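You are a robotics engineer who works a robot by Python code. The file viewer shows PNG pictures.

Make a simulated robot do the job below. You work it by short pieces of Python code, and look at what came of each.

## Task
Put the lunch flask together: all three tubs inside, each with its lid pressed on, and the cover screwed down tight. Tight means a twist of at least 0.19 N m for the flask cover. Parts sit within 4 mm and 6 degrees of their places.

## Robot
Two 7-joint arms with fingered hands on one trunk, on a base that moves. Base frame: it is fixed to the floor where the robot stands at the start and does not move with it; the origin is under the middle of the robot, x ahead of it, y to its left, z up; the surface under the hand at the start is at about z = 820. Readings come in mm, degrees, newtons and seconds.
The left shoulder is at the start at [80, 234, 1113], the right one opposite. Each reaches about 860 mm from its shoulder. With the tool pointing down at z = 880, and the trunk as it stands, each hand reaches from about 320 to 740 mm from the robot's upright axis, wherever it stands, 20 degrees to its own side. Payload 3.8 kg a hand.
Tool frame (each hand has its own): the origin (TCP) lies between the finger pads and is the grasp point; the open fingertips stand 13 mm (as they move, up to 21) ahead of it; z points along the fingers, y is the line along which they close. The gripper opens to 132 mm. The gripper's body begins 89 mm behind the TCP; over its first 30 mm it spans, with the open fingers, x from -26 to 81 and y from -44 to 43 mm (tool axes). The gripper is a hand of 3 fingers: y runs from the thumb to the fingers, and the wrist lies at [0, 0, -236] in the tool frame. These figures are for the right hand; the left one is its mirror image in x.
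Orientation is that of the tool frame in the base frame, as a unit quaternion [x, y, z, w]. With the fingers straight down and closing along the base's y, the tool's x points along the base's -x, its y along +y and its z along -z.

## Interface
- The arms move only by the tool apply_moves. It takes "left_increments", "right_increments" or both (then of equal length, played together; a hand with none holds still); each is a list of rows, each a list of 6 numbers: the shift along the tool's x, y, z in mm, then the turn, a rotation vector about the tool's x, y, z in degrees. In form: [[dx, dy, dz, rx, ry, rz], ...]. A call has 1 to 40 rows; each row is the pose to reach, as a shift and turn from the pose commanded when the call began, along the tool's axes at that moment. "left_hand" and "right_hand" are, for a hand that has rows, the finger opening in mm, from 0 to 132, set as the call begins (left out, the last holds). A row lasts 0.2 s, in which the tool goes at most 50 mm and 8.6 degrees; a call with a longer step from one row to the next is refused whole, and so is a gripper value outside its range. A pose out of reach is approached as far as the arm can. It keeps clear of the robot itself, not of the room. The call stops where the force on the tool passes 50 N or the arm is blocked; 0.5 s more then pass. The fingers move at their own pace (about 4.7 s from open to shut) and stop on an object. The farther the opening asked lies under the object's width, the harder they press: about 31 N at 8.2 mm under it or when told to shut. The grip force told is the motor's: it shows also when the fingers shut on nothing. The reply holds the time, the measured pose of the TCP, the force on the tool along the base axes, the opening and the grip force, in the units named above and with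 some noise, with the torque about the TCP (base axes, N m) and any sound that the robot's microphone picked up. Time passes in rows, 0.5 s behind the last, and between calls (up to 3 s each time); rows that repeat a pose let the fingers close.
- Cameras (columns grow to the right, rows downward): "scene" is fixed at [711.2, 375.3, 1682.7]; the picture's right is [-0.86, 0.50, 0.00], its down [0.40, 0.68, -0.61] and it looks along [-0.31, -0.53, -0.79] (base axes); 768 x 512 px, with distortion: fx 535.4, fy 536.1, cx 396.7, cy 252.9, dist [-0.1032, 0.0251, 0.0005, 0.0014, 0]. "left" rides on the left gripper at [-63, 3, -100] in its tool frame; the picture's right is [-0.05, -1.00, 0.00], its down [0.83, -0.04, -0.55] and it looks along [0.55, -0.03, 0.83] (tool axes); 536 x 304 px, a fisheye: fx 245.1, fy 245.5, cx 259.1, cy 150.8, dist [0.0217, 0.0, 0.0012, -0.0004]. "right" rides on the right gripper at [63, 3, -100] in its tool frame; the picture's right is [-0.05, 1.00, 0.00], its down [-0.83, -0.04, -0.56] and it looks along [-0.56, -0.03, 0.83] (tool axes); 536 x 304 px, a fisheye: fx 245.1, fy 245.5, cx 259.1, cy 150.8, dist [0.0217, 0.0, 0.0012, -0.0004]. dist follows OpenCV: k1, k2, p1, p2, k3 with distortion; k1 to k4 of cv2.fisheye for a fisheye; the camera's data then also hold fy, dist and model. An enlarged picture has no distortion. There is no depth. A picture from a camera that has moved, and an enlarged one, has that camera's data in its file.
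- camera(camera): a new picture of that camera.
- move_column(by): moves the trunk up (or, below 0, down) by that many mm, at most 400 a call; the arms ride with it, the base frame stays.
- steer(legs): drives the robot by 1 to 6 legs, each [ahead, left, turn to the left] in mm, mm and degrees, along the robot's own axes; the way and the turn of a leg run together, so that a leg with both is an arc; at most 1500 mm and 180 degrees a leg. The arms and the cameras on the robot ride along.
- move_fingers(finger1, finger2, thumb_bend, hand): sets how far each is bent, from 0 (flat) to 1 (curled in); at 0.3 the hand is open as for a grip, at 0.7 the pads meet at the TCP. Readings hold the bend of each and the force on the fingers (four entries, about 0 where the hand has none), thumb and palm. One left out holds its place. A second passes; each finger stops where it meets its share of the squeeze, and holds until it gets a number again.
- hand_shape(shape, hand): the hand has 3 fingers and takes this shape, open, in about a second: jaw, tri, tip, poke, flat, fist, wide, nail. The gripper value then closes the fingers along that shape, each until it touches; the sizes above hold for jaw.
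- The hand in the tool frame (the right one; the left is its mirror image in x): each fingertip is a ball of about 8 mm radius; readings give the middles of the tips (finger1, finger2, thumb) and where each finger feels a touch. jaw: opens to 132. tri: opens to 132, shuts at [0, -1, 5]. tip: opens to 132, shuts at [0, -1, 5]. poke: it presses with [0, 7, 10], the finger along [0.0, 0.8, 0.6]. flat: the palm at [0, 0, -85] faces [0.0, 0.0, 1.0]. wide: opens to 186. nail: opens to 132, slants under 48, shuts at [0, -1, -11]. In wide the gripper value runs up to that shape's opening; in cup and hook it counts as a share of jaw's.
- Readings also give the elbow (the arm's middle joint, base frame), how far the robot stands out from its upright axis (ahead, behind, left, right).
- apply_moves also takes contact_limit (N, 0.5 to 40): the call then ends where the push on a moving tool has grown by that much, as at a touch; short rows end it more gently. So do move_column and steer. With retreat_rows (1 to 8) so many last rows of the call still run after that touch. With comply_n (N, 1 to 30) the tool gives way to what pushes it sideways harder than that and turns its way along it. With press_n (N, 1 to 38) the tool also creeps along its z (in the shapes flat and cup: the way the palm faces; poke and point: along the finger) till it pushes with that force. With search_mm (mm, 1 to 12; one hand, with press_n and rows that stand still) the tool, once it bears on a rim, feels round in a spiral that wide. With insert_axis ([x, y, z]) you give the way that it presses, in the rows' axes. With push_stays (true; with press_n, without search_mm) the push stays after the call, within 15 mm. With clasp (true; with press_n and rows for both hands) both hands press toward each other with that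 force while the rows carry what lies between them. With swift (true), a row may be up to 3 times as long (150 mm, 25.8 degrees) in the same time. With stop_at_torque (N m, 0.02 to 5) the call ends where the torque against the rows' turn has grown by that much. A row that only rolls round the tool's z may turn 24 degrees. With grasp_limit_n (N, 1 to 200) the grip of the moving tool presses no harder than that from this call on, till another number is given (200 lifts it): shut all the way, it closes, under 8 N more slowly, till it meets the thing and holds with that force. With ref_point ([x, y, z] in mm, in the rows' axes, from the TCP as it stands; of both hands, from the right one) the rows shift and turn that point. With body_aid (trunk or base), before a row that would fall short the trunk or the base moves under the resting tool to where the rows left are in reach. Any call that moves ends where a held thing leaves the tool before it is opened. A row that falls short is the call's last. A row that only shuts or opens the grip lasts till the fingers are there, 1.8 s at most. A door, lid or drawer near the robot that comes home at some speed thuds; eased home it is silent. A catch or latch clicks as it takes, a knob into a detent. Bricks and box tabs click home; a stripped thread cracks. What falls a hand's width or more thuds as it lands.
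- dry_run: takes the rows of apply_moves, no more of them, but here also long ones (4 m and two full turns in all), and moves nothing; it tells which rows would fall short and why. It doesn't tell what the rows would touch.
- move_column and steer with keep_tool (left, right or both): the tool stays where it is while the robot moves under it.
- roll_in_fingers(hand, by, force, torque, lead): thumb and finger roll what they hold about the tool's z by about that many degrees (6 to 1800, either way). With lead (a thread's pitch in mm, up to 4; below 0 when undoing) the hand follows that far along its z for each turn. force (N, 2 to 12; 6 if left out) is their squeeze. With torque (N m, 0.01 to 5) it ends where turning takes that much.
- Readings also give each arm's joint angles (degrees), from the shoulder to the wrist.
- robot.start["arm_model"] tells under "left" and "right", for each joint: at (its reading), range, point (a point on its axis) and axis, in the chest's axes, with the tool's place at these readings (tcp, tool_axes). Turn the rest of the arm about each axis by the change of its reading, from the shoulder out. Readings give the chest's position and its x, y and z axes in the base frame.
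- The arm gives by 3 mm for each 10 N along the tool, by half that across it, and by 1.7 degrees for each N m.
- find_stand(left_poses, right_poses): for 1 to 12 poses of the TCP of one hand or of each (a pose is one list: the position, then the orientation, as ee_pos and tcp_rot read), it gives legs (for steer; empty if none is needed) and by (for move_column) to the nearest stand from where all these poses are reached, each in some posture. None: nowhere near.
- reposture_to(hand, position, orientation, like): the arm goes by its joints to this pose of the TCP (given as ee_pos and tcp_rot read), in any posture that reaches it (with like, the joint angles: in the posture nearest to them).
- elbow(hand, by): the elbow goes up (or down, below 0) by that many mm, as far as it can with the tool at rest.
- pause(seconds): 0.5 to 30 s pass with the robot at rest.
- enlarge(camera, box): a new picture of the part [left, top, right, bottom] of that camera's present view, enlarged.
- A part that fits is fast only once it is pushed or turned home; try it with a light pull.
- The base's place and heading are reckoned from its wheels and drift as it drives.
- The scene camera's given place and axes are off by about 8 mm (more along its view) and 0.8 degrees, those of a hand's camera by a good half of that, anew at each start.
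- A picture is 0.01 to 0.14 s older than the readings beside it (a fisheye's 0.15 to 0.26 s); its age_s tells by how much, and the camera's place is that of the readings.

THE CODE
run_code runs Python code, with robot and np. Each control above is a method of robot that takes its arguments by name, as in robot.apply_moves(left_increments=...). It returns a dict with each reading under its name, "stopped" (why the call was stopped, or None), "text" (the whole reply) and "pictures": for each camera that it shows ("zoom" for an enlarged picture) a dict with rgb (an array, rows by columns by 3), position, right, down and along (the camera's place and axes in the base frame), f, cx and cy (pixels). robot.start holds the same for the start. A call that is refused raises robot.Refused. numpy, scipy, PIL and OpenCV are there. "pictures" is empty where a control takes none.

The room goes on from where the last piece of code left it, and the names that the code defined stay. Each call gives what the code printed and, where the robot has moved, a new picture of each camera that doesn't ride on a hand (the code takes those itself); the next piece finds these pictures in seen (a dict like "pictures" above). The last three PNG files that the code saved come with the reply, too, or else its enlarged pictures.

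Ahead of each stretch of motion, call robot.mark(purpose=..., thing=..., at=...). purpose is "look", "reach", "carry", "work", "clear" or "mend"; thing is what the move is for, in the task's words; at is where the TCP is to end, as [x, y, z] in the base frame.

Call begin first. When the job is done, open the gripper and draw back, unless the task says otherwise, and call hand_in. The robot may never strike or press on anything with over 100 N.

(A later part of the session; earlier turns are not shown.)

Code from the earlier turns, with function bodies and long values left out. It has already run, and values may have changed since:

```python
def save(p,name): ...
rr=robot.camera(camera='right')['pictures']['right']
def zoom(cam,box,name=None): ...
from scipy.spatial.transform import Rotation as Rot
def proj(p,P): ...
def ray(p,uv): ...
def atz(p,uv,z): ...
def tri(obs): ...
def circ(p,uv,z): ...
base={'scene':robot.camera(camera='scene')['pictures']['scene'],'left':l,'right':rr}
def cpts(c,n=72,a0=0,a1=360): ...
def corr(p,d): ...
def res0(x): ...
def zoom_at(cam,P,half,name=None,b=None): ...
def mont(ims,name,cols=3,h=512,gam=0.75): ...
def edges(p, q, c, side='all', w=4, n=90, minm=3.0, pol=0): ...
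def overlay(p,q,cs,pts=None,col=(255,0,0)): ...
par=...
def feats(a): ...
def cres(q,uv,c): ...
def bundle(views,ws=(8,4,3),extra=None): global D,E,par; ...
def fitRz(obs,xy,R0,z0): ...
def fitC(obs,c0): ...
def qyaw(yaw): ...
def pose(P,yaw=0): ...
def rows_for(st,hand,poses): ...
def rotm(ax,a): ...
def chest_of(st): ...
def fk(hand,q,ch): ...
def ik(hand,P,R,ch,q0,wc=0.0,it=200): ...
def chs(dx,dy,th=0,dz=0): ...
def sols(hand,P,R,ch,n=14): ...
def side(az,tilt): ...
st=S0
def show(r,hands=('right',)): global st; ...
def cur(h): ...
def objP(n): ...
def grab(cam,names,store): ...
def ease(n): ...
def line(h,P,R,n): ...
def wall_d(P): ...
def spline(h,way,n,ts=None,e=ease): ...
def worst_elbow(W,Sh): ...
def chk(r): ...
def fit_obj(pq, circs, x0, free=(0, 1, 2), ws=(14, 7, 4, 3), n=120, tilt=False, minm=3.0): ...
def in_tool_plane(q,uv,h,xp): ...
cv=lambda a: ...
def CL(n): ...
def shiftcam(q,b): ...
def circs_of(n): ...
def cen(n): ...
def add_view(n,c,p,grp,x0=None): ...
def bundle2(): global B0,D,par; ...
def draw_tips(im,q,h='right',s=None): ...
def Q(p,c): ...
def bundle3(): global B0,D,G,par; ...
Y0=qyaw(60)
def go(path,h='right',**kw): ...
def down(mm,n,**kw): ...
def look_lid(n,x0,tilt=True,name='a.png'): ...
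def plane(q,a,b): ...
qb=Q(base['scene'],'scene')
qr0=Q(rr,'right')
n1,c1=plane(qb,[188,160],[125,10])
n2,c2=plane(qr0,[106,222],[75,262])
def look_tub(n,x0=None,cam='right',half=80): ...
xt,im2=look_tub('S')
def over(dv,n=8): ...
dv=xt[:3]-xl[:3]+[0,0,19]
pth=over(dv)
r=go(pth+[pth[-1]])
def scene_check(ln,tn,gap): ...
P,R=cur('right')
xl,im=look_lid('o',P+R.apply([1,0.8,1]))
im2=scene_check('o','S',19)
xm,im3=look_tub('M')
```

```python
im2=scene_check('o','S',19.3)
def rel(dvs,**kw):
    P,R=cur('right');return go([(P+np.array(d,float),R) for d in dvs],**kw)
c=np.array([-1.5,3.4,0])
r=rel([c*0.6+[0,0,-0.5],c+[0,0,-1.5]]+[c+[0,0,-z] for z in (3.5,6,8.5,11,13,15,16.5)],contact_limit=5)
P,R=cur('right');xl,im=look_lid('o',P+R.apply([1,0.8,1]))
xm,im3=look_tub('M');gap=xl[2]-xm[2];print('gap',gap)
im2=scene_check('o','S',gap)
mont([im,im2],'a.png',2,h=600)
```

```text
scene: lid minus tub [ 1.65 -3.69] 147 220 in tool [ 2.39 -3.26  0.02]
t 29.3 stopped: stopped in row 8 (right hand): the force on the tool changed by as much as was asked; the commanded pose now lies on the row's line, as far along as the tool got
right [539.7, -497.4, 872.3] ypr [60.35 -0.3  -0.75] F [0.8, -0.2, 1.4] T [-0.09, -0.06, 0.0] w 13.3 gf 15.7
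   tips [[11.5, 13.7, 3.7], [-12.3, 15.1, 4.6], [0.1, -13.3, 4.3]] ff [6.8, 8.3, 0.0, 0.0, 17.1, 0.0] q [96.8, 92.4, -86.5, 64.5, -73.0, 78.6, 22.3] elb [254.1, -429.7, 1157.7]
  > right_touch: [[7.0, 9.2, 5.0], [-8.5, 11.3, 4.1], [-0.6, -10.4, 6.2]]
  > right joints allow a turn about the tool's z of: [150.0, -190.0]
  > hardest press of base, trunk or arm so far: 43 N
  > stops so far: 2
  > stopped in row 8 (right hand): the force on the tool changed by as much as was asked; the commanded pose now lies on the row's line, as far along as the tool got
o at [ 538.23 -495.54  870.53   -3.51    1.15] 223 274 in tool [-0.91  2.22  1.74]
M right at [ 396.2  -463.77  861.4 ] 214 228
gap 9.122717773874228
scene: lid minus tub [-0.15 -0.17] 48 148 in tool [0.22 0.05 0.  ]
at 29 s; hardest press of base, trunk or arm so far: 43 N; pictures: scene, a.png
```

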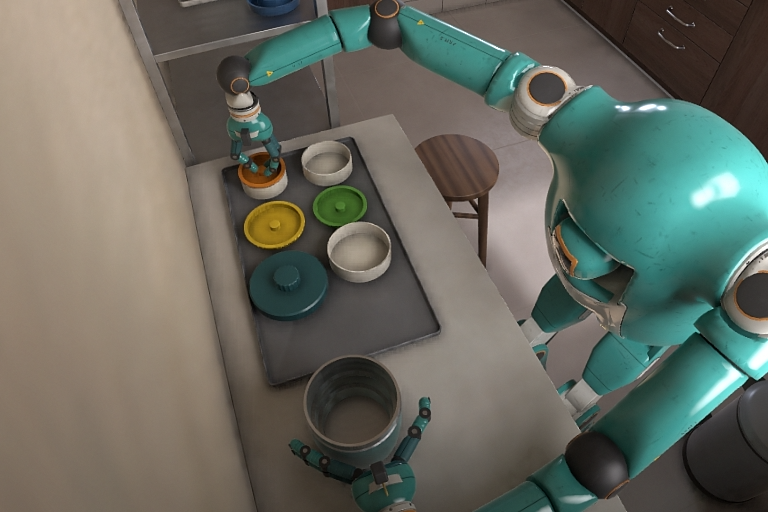

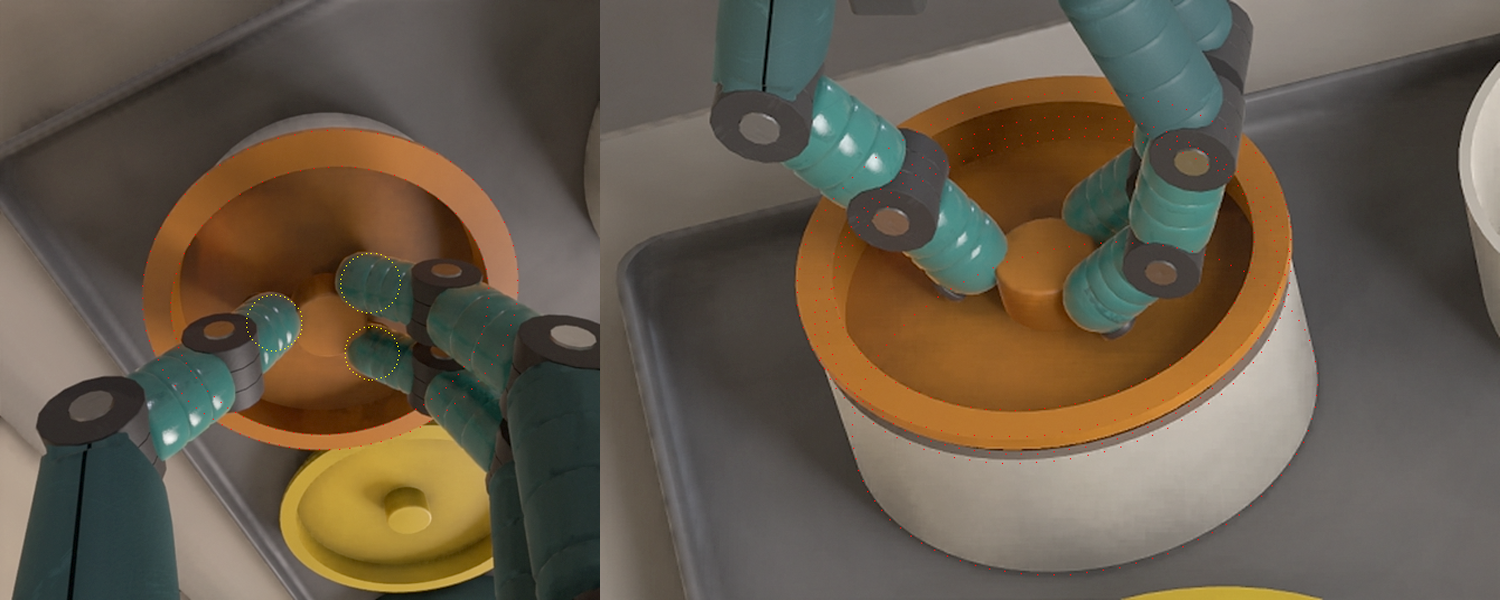

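```python
def both_check(ln,tn,refs,gap=6,show_=True):
    # lid and tub in the scene camera's frame; the hand camera is tied to it by things at rest
    offs=[]
    for n in refs:
        p=zoom_at('right',cen(n)-[0,0,8],75);x,ni,nt,_=fit_obj([(p,Q(p,'right'))],circs_of(n),cen(n),n=180,ws=(20,10,5,3));offs.append(x[:3]-cen(n));print(' ref',n,offs[-1],ni,nt)
    off=np.mean(offs,0)
    ph=zoom('right',[130,15,390,250]);qh=dict(Q(ph,'right'));qh['position']=qh['position']-off
    p=zoom_at('scene',cen(tn)-[0,0,10],65);q=Q(p,'scene')
    P,R=cur('right')
    cl=[(0,par[ln+'R'],'far',0),(0,par['orr' if ln=='o' else ln+'r'],'all',1)]
    x0,_,_,_=fit_obj([(ph,qh)],cl,P-off+[0,0,-1],tilt=True,n=180)
    xl,ni,nt,ims=fit_obj([(ph,qh),(p,q)],cl,x0,tilt=True,n=180,ws=(8,5,3));print('lid(hand only)',x0,' joint',xl,ni,nt)
    xt,ni,nt,ims2=fit_obj([(ph,qh),(p,q)],[circs_of(tn)[2]],cen(tn),free=(0,1),n=180,ws=(10,6,3));print('tub',xt[:3],ni,nt)
    print('lid-tub',xl[:3]-xt[:3])
    if show_: mont(ims+ims2,'a.png',2,h=600)
    return xl,xt
xl,xt=both_check('o','S','My')
```

```text
ref M [-1.12  1.3   2.5 ] 218 230
 ref y [-2.05  1.27  2.77] 176 203
lid(hand only) [ 539.8  -496.8   867.85   -3.51    1.11]  joint [ 539.14 -497.48  868.55   -3.34    0.86] 295 414
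tub [ 539.4  -496.8   858.95] 80 100
lid-tub [-0.26 -0.68  9.6 ]
at 29 s; hardest press of base, trunk or arm so far: 43 N; pictures: a.png
```

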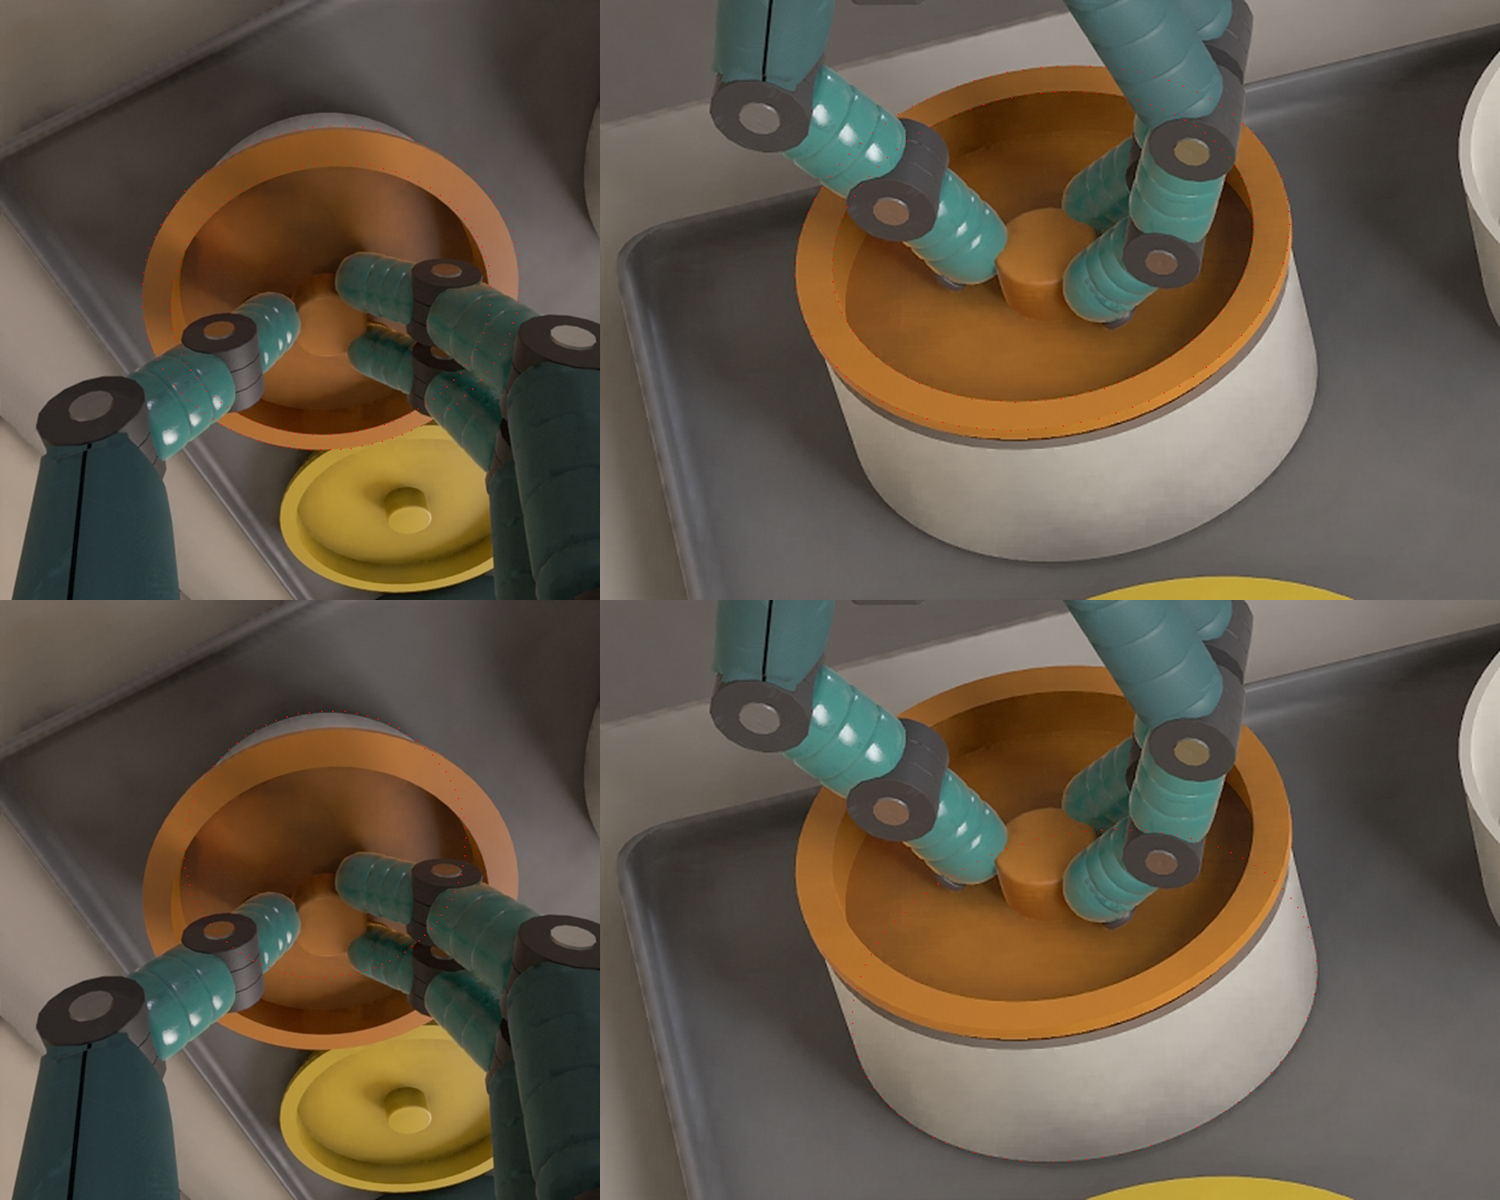

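```python
robot.mark(purpose='work',thing='lid of the small tub',at=[540,-496,862])
P,R=cur('right')
r=go([(P+np.array([0.2,1.3,-1.5])*s,Rot.from_rotvec(np.radians([2.0,-0.4,0])*s)*R) for s in (0.5,1)]);chk(r)
r=robot.apply_moves(right_increments=[[0,0,0,0,0,0]]*8,press_n=22);show(r)
xl,xt=both_check('o','S','My')
```

```text
t 30.2 stopped: None
right [540.2, -495.3, 869.9] ypr [60.26 -0.42  1.57] F [-0.6, 0.7, -0.2] T [0.0, -0.02, 0.01] w 13.1 gf 15.4
   tips [[12.0, 11.0, 3.4], [-12.3, 15.1, 4.6], [0.8, -15.2, 4.2]] ff [6.7, 8.8, 0.0, 0.0, 15.7, 0.0] q [96.0, 91.8, -86.1, 62.4, -70.5, 79.0, 20.2] elb [252.4, -425.2, 1154.4]
  > right_touch: [[7.3, 9.0, 4.3], [-8.5, 11.2, 5.0], [0.3, -9.3, 5.6]]
  > right joints allow a turn about the tool's z of: [150.0, -190.0]
  > hardest press of base, trunk or arm so far: 43 N
  > stops so far: 2
t 31.9 stopped: None
right [541.7, -496.6, 864.5] ypr [60.02 -1.2   1.36] F [0.4, -1.2, 21.5] T [-0.17, -0.05, 0.02] w 14.5 gf 16.5
   tips [[11.4, 13.1, 4.2], [-12.3, 15.1, 4.6], [-0.1, -14.2, 2.1]] ff [11.5, 14.0, 0.1, 0.0, 27.6, 0.0] q [94.9, 91.8, -85.9, 62.6, -70.4, 77.4, 20.4] elb [252.7, -424.2, 1150.6]
  > left_mean force: [-0.33, -0.02, 0.0]
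  > right_mean force: [-0.03, -1.29, 15.73]
  > right_touch: [[8.9, 10.2, 6.8], [-8.1, 12.8, 6.9], [1.8, -12.3, 7.8]]
  > right joints allow a turn about the tool's z of: [150.0, -190.0]
  > heard: snap
  > hardest press of base, trunk or arm so far: 43 N
  > stops so far: 2
 ref M [-0.31  1.06  2.3 ] 185 193
 ref y [-1.54  1.27  2.77] 175 196
lid(hand only) [ 540.39 -495.75  860.94    0.18    0.08]  joint [ 539.76 -496.23  861.72    0.05    0.03] 314 446
tub [ 539.77 -496.06  858.95] 80 108
lid-tub [-0.01 -0.17  2.77]
at 32 s; hardest press of base, trunk or arm so far: 43 N; pictures: scene, a.png
```

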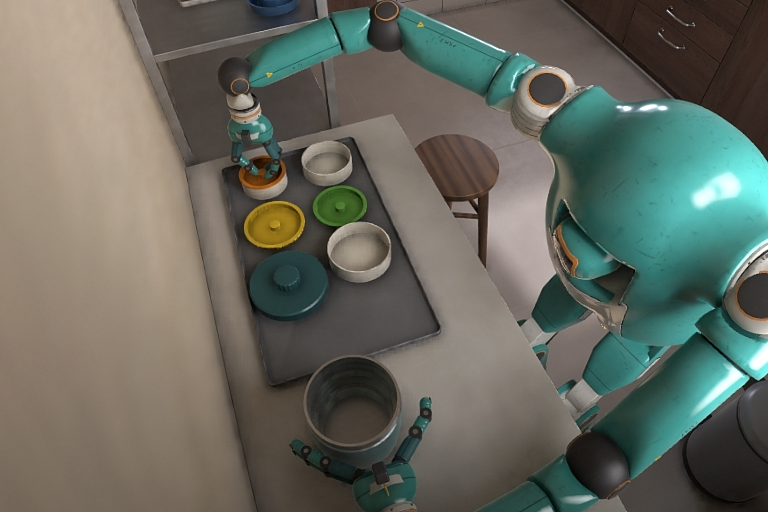

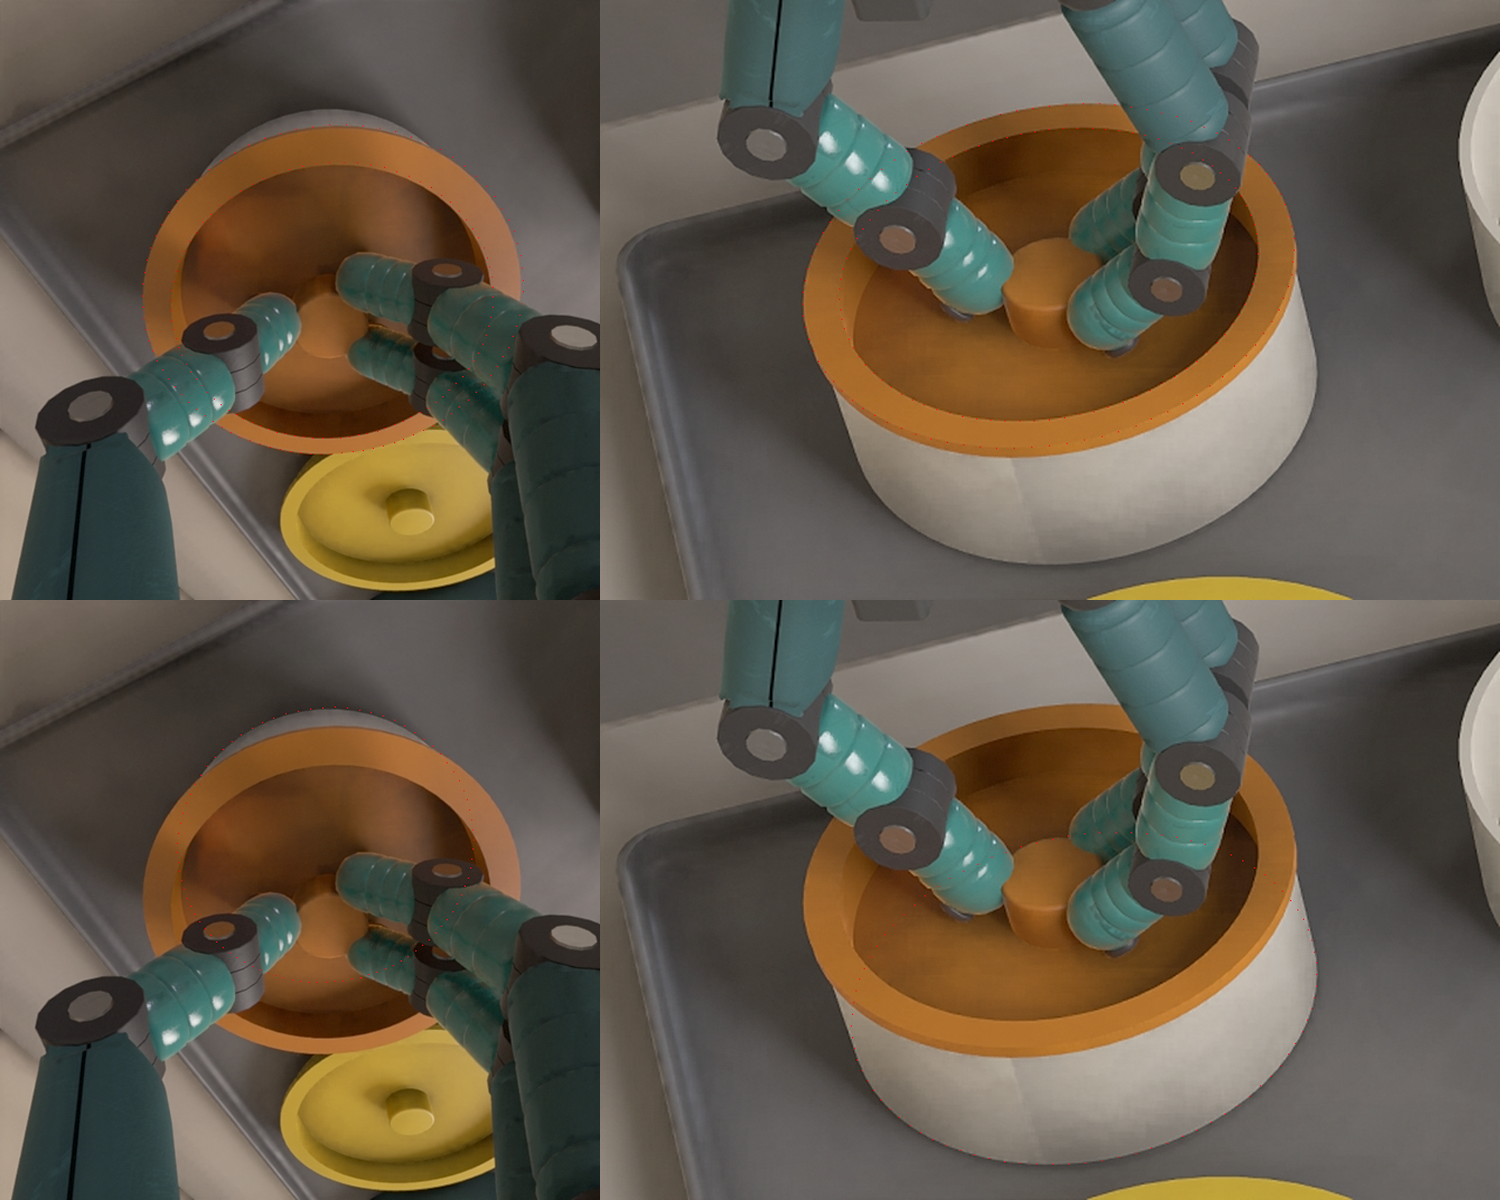

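```python
robot.mark(purpose='carry',thing='small tub with its lid',at=[622,98,866])
r=rel([[0,0,z] for z in (4,10,19,32,48,60)]);chk(r)
P,R=cur('right');xl,im=look_lid('o',P+R.apply([0.5,1,1.5]))
p=zoom_at('scene',P-[0,0,30],90);mont([im,p],'a.png',2,h=560)
```

```text
t 33.6 stopped: None
right [540.2, -496.1, 914.6] ypr [60.16 -0.36  1.67] F [0.2, 0.0, -0.4] T [0.0, 0.0, 0.0] w 13.1 gf 15.5
   tips [[11.5, 12.8, 4.9], [-12.0, 15.8, 4.9], [0.3, -13.9, 3.6]] ff [6.8, 8.9, 0.0, 0.1, 13.8, 0.1] q [99.9, 92.9, -83.4, 61.5, -72.5, 85.5, 20.5] elb [247.9, -423.7, 1166.9]
  > right_touch: [[7.3, 9.3, 4.7], [-8.0, 11.3, 5.6], [-0.8, -9.4, 3.9]]
  > right joints allow a turn about the tool's z of: [150.0, -190.0]
  > hardest press of base, trunk or arm so far: 43 N
  > stops so far: 2
o at [ 540.01 -494.23  912.81    0.29   -0.25] 196 241 in tool [-1.48  1.08  1.84]
at 34 s; hardest press of base, trunk or arm so far: 43 N; pictures: scene, a.png
```

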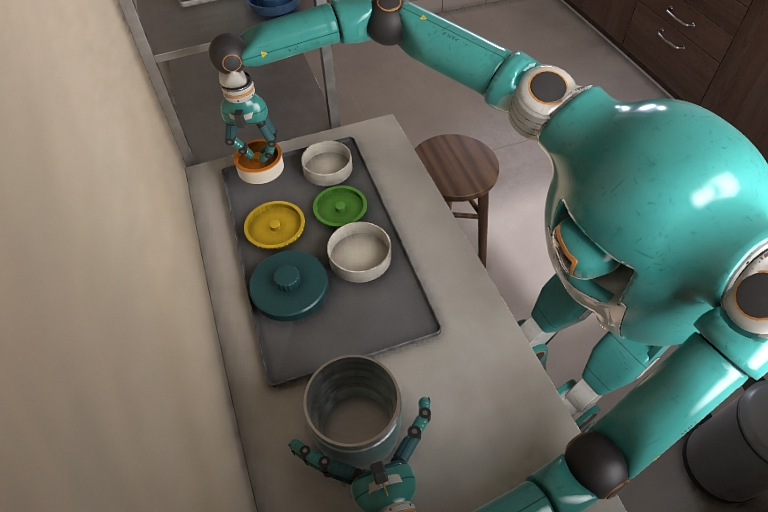

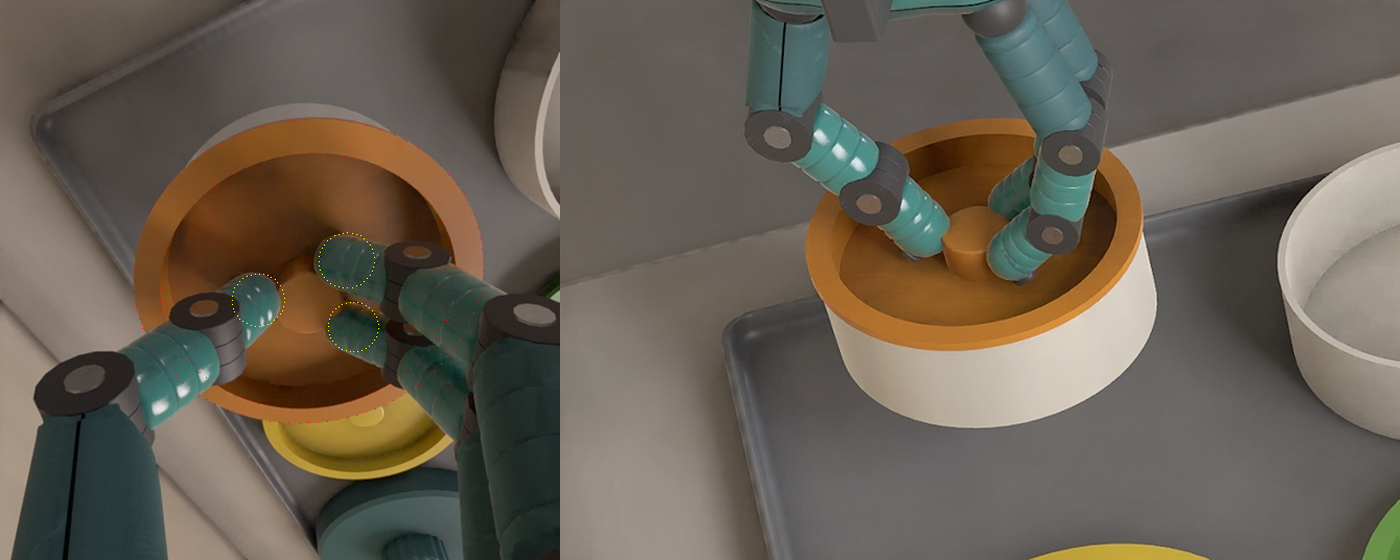

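```python
P,R=cur('right');off=xl[:3]-P
Tg=np.r_[cen('F')[:2]-off[:2],1004]
pth=spline('right',[([565,-330,975],R),([605,-40,1008],R),(Tg,R)],21)
rows=rows_for(st,'right',pth);print(np.linalg.norm(np.diff(np.array(rows)[:,:3],axis=0),axis=1).max())
dr=robot.dry_run(right_increments=rows+rows_for(st,'right',[(Tg-[0,0,140],R)]))['text'];print(dr)
def flask_check(ln,name='a.png',ztop=None):
    ph=zoom('right',[110,0,410,250]);qh=Q(ph,'right')
    P,R=cur('right')
    cl=[(0,par[ln+'R'],'far',0),(0,par['orr' if ln=='o' else ln+'r'],'all',1)]
    xh,ni,nt,im1=fit_obj([(ph,qh)],[(0,par[ln+'R'],'all',0),cl[1]],P+[0,0,-1.5],tilt=True,n=180);print('hand: lid',xh,ni,nt)
    cf=[(0,par['FR'],'all',0),(0,par['Fr'],'all',1)]
    xf,ni,nt,im2=fit_obj([(ph,qh)],cf,cen('F'),n=180,ws=(14,7,4,3));print('hand: flask',xf[:3],ni,nt,' lid-flask',xh[:3]-xf[:3])
    p=zoom_at('scene',cen('F')+[0,0,15],95);q=Q(p,'scene')
    xs,ni,nt,im3=fit_obj([(p,q)],cl,cen('F')+xh[:3]-xf[:3],free=(0,1),n=180)
    xfs,ni2,nt2,im4=fit_obj([(p,q)],cf,cen('F'),free=(0,1),n=180,ws=(6,4,3));print('scene: flask',xfs[:3],ni2,nt2,'lid-flask',xs[:3]-xfs[:3],ni,nt)
    mont([np.maximum(im1[0],im2[0]),np.maximum(im3[0],im4[0])],name,2,h=640)
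    return xh,xf,xs,xfs
if 'every row' in dr:
    r=go(pth+[pth[-1]]*3);chk(r);print(r['left_ee_pos'],r['left_elbow'])
    xh,xf,xs,xfs=flask_check('o')
```

```text
40.08583919140017
every row is in reach
right fingertips at the last pose, as now bent (base frame): [[605.0, 93.0, 859.0], [614.0, 116.0, 859.0], [635.0, 90.0, 860.0]]
t 38.5 stopped: None
right [622.6, 96.1, 1003.1] ypr [60.17 -0.5   1.88] F [-0.5, -0.2, -0.9] T [-0.02, 0.01, 0.01] w 13.3 gf 16.3
   tips [[11.5, 12.8, 4.9], [-12.0, 15.8, 4.9], [0.3, -13.9, 3.6]] ff [7.1, 8.8, 0.1, 0.0, 14.1, 0.0] q [126.7, 31.6, -79.0, 57.0, -75.7, 94.9, 83.5] elb [421.1, -130.3, 1197.4]
  > left_mean force: [0.08, 0.02, 0.05]
  > right_mean force: [0.15, -0.3, -0.57]
  > right_touch: [[6.9, 10.4, 4.5], [-8.3, 11.3, 5.0], [-0.6, -9.0, 3.7]]
  > right joints allow a turn about the tool's z of: [90.0, -250.0]
  > hardest press of base, trunk or arm so far: 43 N
  > stops so far: 2
[616.3, 105.6, 888.2] [360.4, 352.0, 899.2]
hand: lid [ 620.45   97.58 1002.23    0.63   -0.54] 220 271
hand: flask [622.38 100.1  940.45] 99 166  lid-flask [-1.93 -2.52 61.78]
scene: flask [622.08  97.97 949.52] 230 275 lid-flask [-2.81 -0.45 61.78] 19 68
at 39 s; hardest press of base, trunk or arm so far: 43 N; pictures: scene, a.png
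```

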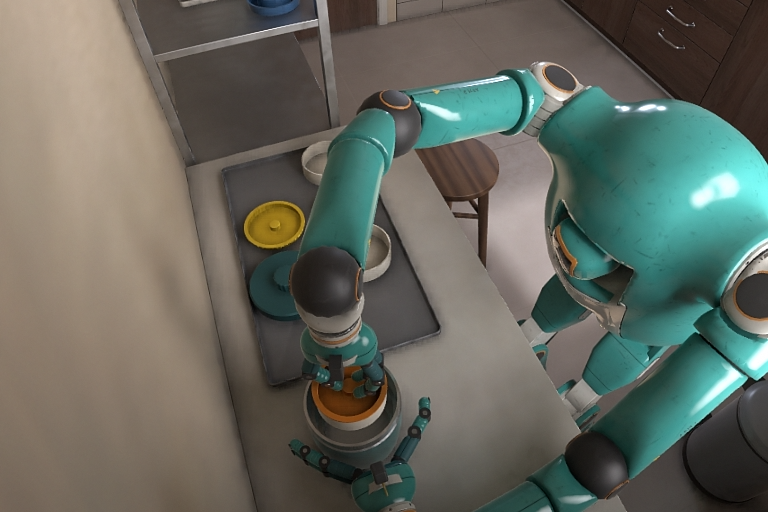

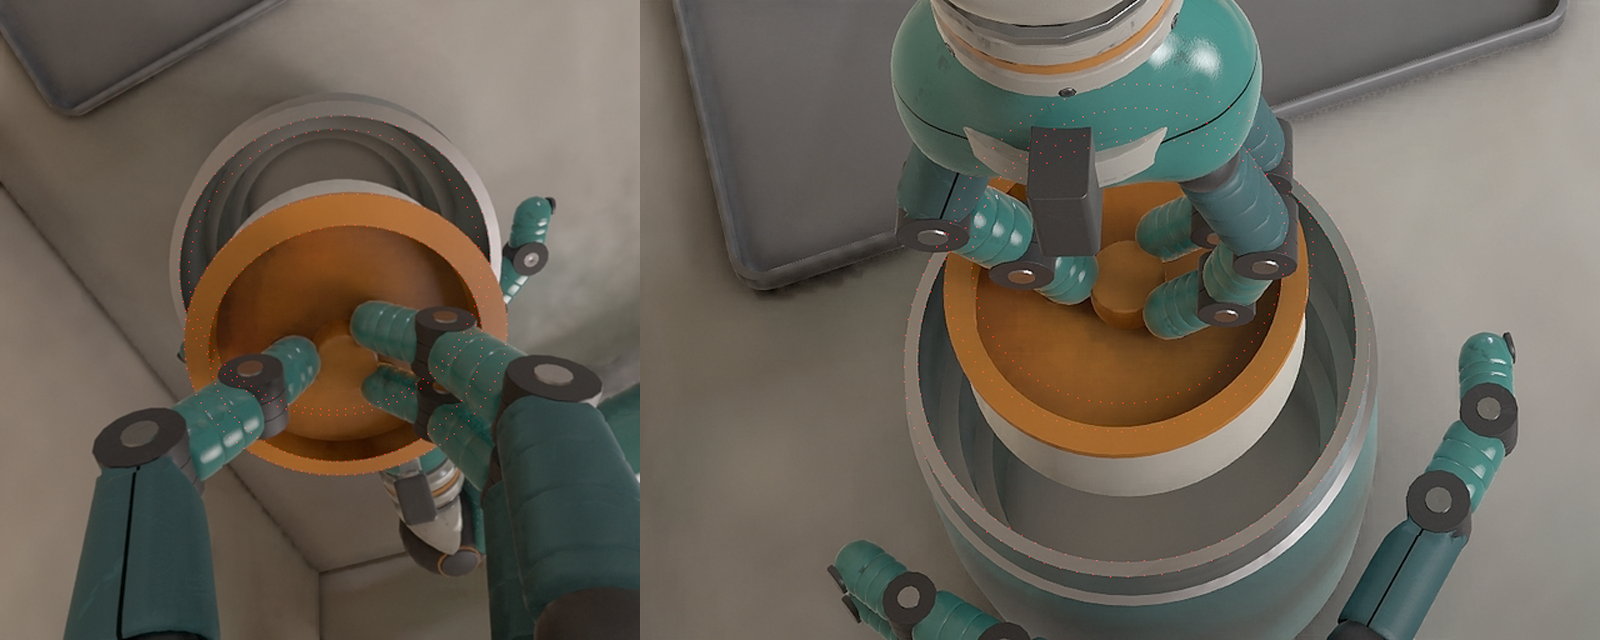

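```python
def flask_check(ln,name='a.png'):
    ph=zoom('right',[110,0,410,250]);qh=Q(ph,'right')
    P,R=cur('right')
    cl=[(0,par[ln+'R'],'far',0),(0,par['orr' if ln=='o' else ln+'r'],'all',1)]
    xh,ni,nt,im1=fit_obj([(ph,qh)],[(0,par[ln+'R'],'all',0),cl[1]],P+[0,0,-1.5],tilt=True,n=180,ws=(10,7,4,3));print('hand: lid',xh,ni,nt)
    cf=[(0,par['Fr'],'all',1)]
    xf,ni,nt,im2=fit_obj([(ph,qh)],cf,cen('F'),n=240,ws=(12,7,4,3));print('hand: flask',xf[:3],ni,nt,' lid-flask',xh[:3]-xf[:3])
    p=zoom_at('scene',cen('F')+[0,0,15],95);q=Q(p,'scene')
    xs,ni,nt,im3=fit_obj([(p,q)],cl,cen('F')+xh[:3]-xf[:3],free=(0,1),n=180)
    xfs,ni2,nt2,im4=fit_obj([(p,q)],cf,cen('F'),free=(0,1),n=180,ws=(6,4,3));print('scene: flask',xfs[:3],ni2,nt2,'lid-flask',xs[:3]-xfs[:3],ni,nt)
    mont([np.maximum(im1[0],im2[0]),np.maximum(im3[0],im4[0])],name,2,h=640)
    return xh,xf,xs,xfs
xh,xf,xs,xfs=flask_check('o')
```

```text
hand: lid [ 620.45   97.58 1002.23    0.63   -0.54] 221 273
hand: flask [620.53  96.08 950.46] 121 158  lid-flask [-0.08  1.5  51.77]
scene: flask [622.09  97.99 949.52] 127 138 lid-flask [-0.02  1.3  51.77] 111 155
at 39 s; hardest press of base, trunk or arm so far: 43 N; pictures: a.png
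```

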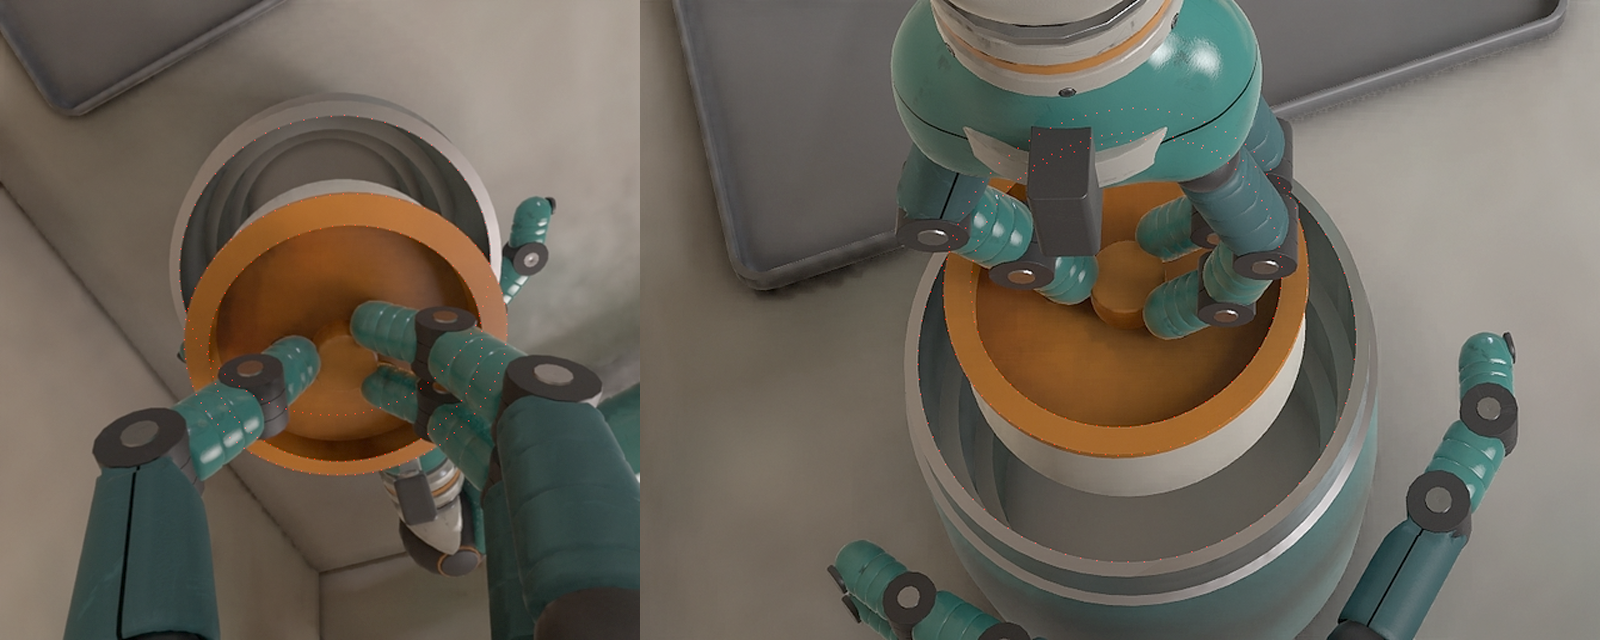

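```python
P,R=cur('right');R1=Rot.from_rotvec(np.radians([-0.6,0.5,0]))*R
pth=spline('right',[(P+[0,-1.4,-40],R1),(P+[0,-1.4,-90],R1)],8)
r=go(pth+[pth[-1]]*2);chk(r)
def deep_check(ln,name='a.png'):
    ph=zoom('right',[100,0,420,280]);qh=Q(ph,'right');P,R=cur('right')
    cl=[(0,par[ln+'R'],'far',0),(0,par['orr' if ln=='o' else ln+'r'],'all',1)]
    xh,ni,nt,im1=fit_obj([(ph,qh)],[(0,par[ln+'R'],'all',0),cl[1]],P+[0,0,-1.5],tilt=True,n=180,ws=(10,7,4,3));print('hand: lid',xh,ni,nt)
    cf=[(0,par['Fr'],'all',1)]
    xf,ni,nt,im2=fit_obj([(ph,qh)],cf,np.r_[xh[:2],par['Fz']+1],n=240,ws=(16,10,6,4,3));print('hand: flask',xf[:3],ni,nt,' lid-flask',xh[:3]-xf[:3])
    p=zoom_at('scene',cen('F'),90);q=Q(p,'scene')
    try:
        xs,ni,nt,im3=fit_obj([(p,q)],cl,cen('F')+xh[:3]-xf[:3],free=(0,1),n=180,ws=(8,5,3))
        xfs,ni2,nt2,im4=fit_obj([(p,q)],cf,cen('F'),free=(0,1),n=180,ws=(6,4,3));print('scene: flask',xfs[:3],ni2,nt2,'lid-flask',xs[:3]-xfs[:3],ni,nt);p=np.maximum(im3[0],im4[0])
    except Exception as e: print(e)
    mont([np.maximum(im1[0],im2[0]),p],name,2,h=640)
    return xh,xf
xh,xf=deep_check('o')
```

```text
t 40.6 stopped: None
right [622.0, 95.9, 913.5] ypr [60.26  0.01  0.92] F [0.1, -0.7, -0.3] T [0.0, -0.03, 0.01] w 13.3 gf 15.8
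   tips [[11.5, 12.8, 4.9], [-12.0, 15.8, 4.9], [0.3, -13.9, 3.6]] ff [7.0, 8.8, 0.0, 0.0, 14.2, 0.0] q [119.7, 30.9, -83.4, 61.4, -78.3, 86.7, 85.4] elb [430.7, -138.2, 1160.0]
  > left_mean force: [-0.01, -0.14, 0.2]
  > right_mean force: [0.13, -0.18, -0.66]
  > right_touch: [[6.7, 10.9, 4.6], [-7.1, 11.5, 4.4], [-1.1, -9.8, 4.1]]
  > right joints allow a turn about the tool's z of: [90.0, -250.0]
  > hardest press of base, trunk or arm so far: 43 N
  > stops so far: 2
hand: lid [619.94  97.5  912.3   -0.1    0.02] 221 255
hand: flask [620.74  96.92 951.26] 181 182  lid-flask [ -0.8    0.58 -38.96]
scene: flask [622.05  97.97 949.52] 132 141 lid-flask [ -0.77   0.43 -38.96] 102 152
at 41 s; hardest press of base, trunk or arm so far: 43 N; pictures: scene, a.png
```

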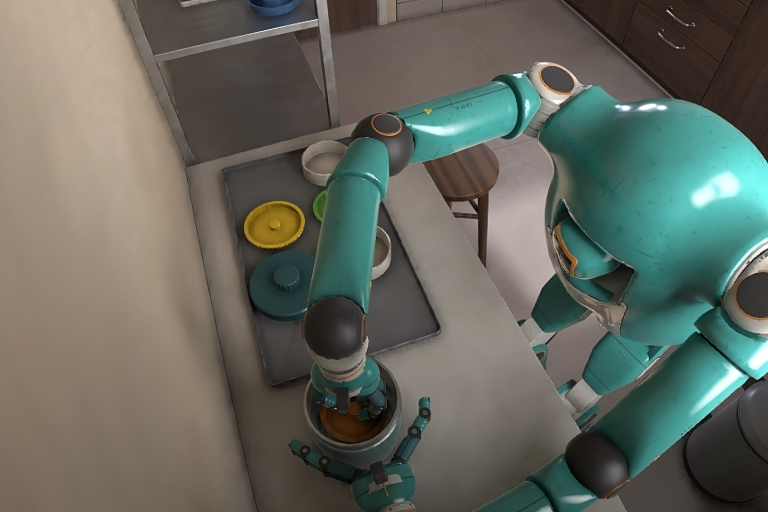

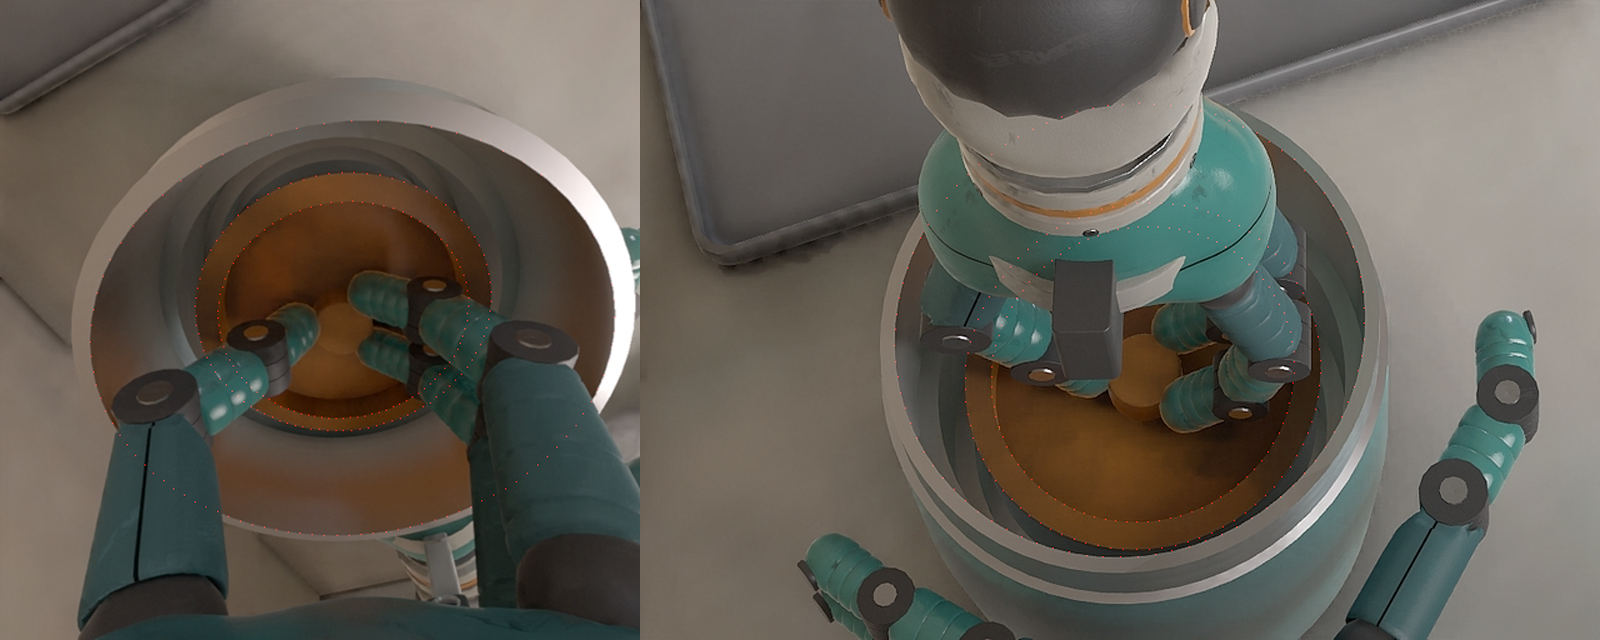

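```python
c=np.array([0.7,-0.5,0])
zs=[5,10,15,20,25,30,35,39,42,44,46,48,50,52,54]
r=rel([c*min(1,z/10)+[0,0,-z] for z in zs],contact_limit=4)
xh,xf=deep_check('o')
```

```text
t 43.7 stopped: stopped in row 13 (right hand): the force on the tool changed by as much as was asked; the commanded pose now lies on the row's line, as far along as the tool got
right [623.0, 96.0, 869.7] ypr [60.26  0.01  0.92] F [-0.8, -0.9, 0.7] T [-0.03, 0.0, -0.02] w 12.6 gf 16.1
   tips [[12.8, 11.9, 5.0], [-11.9, 14.6, 4.5], [0.3, -13.9, 3.6]] ff [7.2, 9.1, 0.0, 0.0, 16.3, 0.0] q [116.1, 29.8, -84.8, 61.5, -80.5, 82.9, 85.5] elb [431.2, -137.8, 1133.0]
  > right_touch: [[6.7, 9.8, 5.1], [-8.4, 10.7, 4.7], [0.5, -9.7, 5.1]]
  > right joints allow a turn about the tool's z of: [90.0, -250.0]
  > hardest press of base, trunk or arm so far: 43 N
  > stops so far: 2
  > stopped in row 13 (right hand): the force on the tool changed by as much as was asked; the commanded pose now lies on the row's line, as far along as the tool got
hand: lid [621.69  96.56 866.59   0.39  -0.09] 216 248
hand: flask [621.09  96.15 950.2 ] 35 35  lid-flask [  0.6    0.41 -83.61]
scene: flask [622.06  97.97 949.52] 142 147 lid-flask [  0.58   0.06 -83.61] 54 114
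at 44 s; hardest press of base, trunk or arm so far: 43 N; pictures: scene, a.png
```

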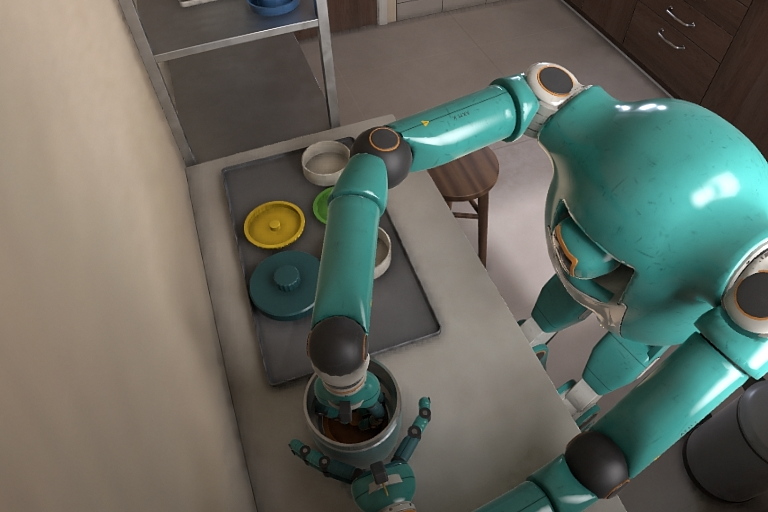

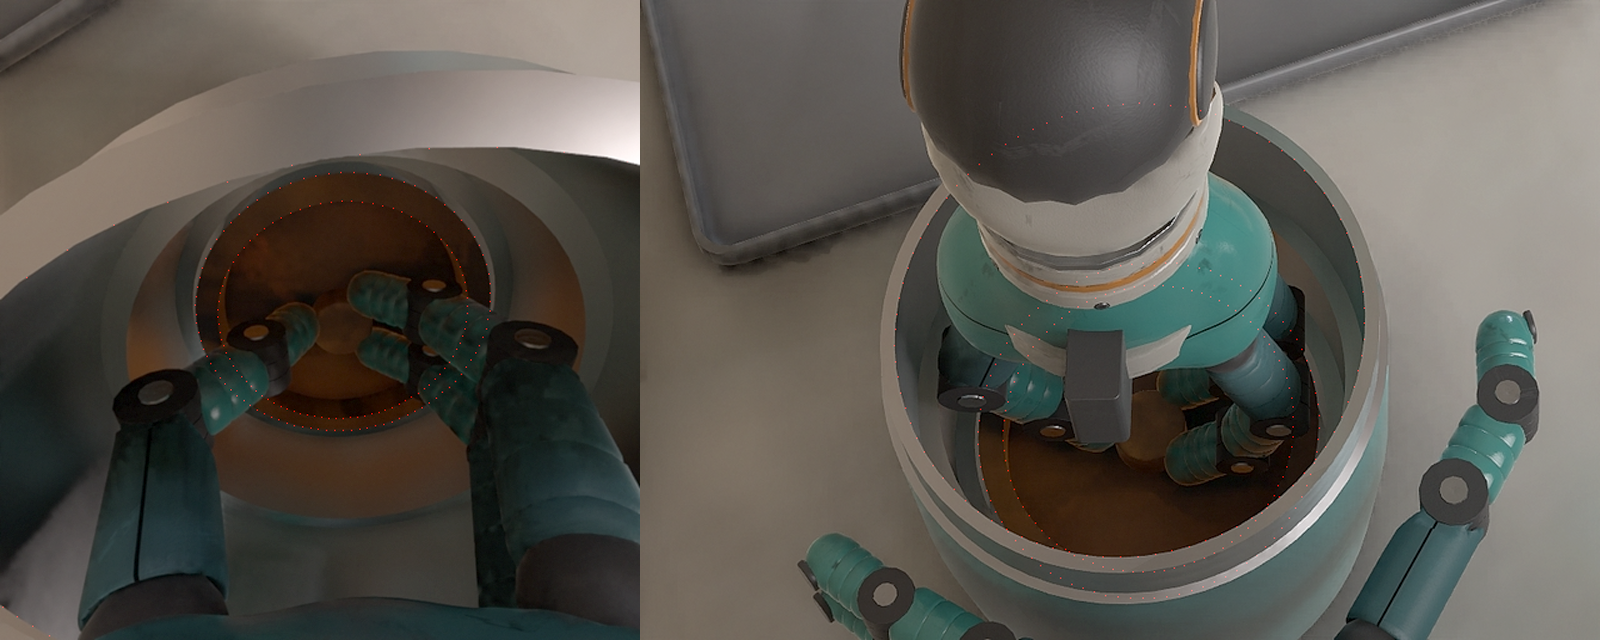

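```python
P,R=cur('right')
robot.mark(purpose='clear',thing='small tub with its lid',at=[float(P[0]),float(P[1]),985])
r=robot.apply_moves(right_increments=[[0,0,0,0,0,0]],right_hand=25);show(r);chk(r)
assert r['right_gripper_width']>22
def out_and_to(Tg,Rg,zc=988,n=22):
    P,R=cur('right');Tg=np.array(Tg,float);d=Tg[:2]-P[:2];L=np.linalg.norm(d);u=d/L
    rv=(R.inv()*Rg).as_rotvec();Rm=lambda s:R*Rot.from_rotvec(rv*s)
    return spline('right',[(np.r_[P[:2],zc-14],R),(np.r_[P[:2]+u*40,zc],Rm(.1)),(np.r_[P[:2]+u*120,zc-4],Rm(.3)),(np.r_[Tg[:2]-u*35,Tg[2]+40],Rm(.95)),(Tg,Rg)],n)
Tg=np.r_[cen('g')[:2],864]
pth=out_and_to(Tg,Y0);print(np.array([p for p,_ in pth]).round())
robot.mark(purpose='reach',thing='lid of the middle tub',at=[429,-338,840])
r=go(pth+[pth[-1]]*2);chk(r)
xl,im=look_lid('g',cen('g'));p=zoom_at('scene',cen('F')-[0,0,30],95);mont([im,p],'a.png',2,h=600)
```

```text
t 45.2 stopped: None
right [622.3, 95.4, 868.5] ypr [60.26  0.01  0.92] F [-0.6, -0.8, -0.5] T [0.03, 0.0, -0.02] w 25.9 gf 0.0
   tips [[11.4, 20.5, 4.6], [-11.4, 20.2, 4.7], [-0.1, -22.0, 4.0]] ff [0.0, 0.1, 0.0, 0.0, 0.0, 0.0] q [116.0, 30.0, -84.8, 61.8, -80.5, 82.9, 85.6] elb [434.7, -136.7, 1135.7]
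  > left_mean force: [-0.1, 0.0, 0.02]
  > right_mean force: [-0.25, 0.03, 0.58]
  > right joints allow a turn about the tool's z of: [90.0, -250.0]
  > hardest press of base, trunk or arm so far: 43 N
  > stops so far: 2
[[ 622.   95.  885.]
 [ 622.   95.  906.]
 [ 622.   95.  929.]
 [ 622.   95.  951.]
 [ 622.   95.  970.]
 [ 616.   82.  983.]
 [ 602.   49.  988.]
 [ 587.   17.  986.]
 [ 573.  -16.  984.]
 [ 557.  -50.  980.]
 [ 541.  -86.  975.]
 [ 525. -122.  969.]
 [ 509. -158.  961.]
 [ 495. -191.  952.]
 [ 481. -222.  942.]
 [ 468. -250.  932.]
 [ 458. -274.  921.]
 [ 449. -294.  911.]
 [ 442. -310.  901.]
 [ 436. -323.  887.]
 [ 432. -332.  874.]
 [ 429. -338.  864.]]
t 50.2 stopped: None
right [429.0, -336.5, 863.3] ypr [60.16  0.13  0.45] F [0.0, 0.3, 0.1] T [-0.01, -0.01, 0.0] w 25.8 gf 0.0
   tips [[11.9, 21.0, 4.6], [-11.4, 20.2, 4.7], [-0.1, -22.0, 4.0]] ff [0.0, 0.0, 0.1, 0.1, 0.0, 0.0] q [96.1, 109.0, -84.9, 116.6, -80.3, 71.3, 58.2] elb [164.9, -448.5, 1188.8]
  > left_mean force: [-0.21, -0.22, 0.26]
  > right_mean force: [0.22, 0.0, 0.11]
  > right joints allow a turn about the tool's z of: [110.0, -230.0]
  > hardest press of base, trunk or arm so far: 43 N
  > stops so far: 2
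g at [ 429.24 -337.09  838.54   -0.01    0.13] 249 271 in tool [ 0.54 -0.65 24.75]
at 50 s; hardest press of base, trunk or arm so far: 43 N; pictures: scene, a.png
```

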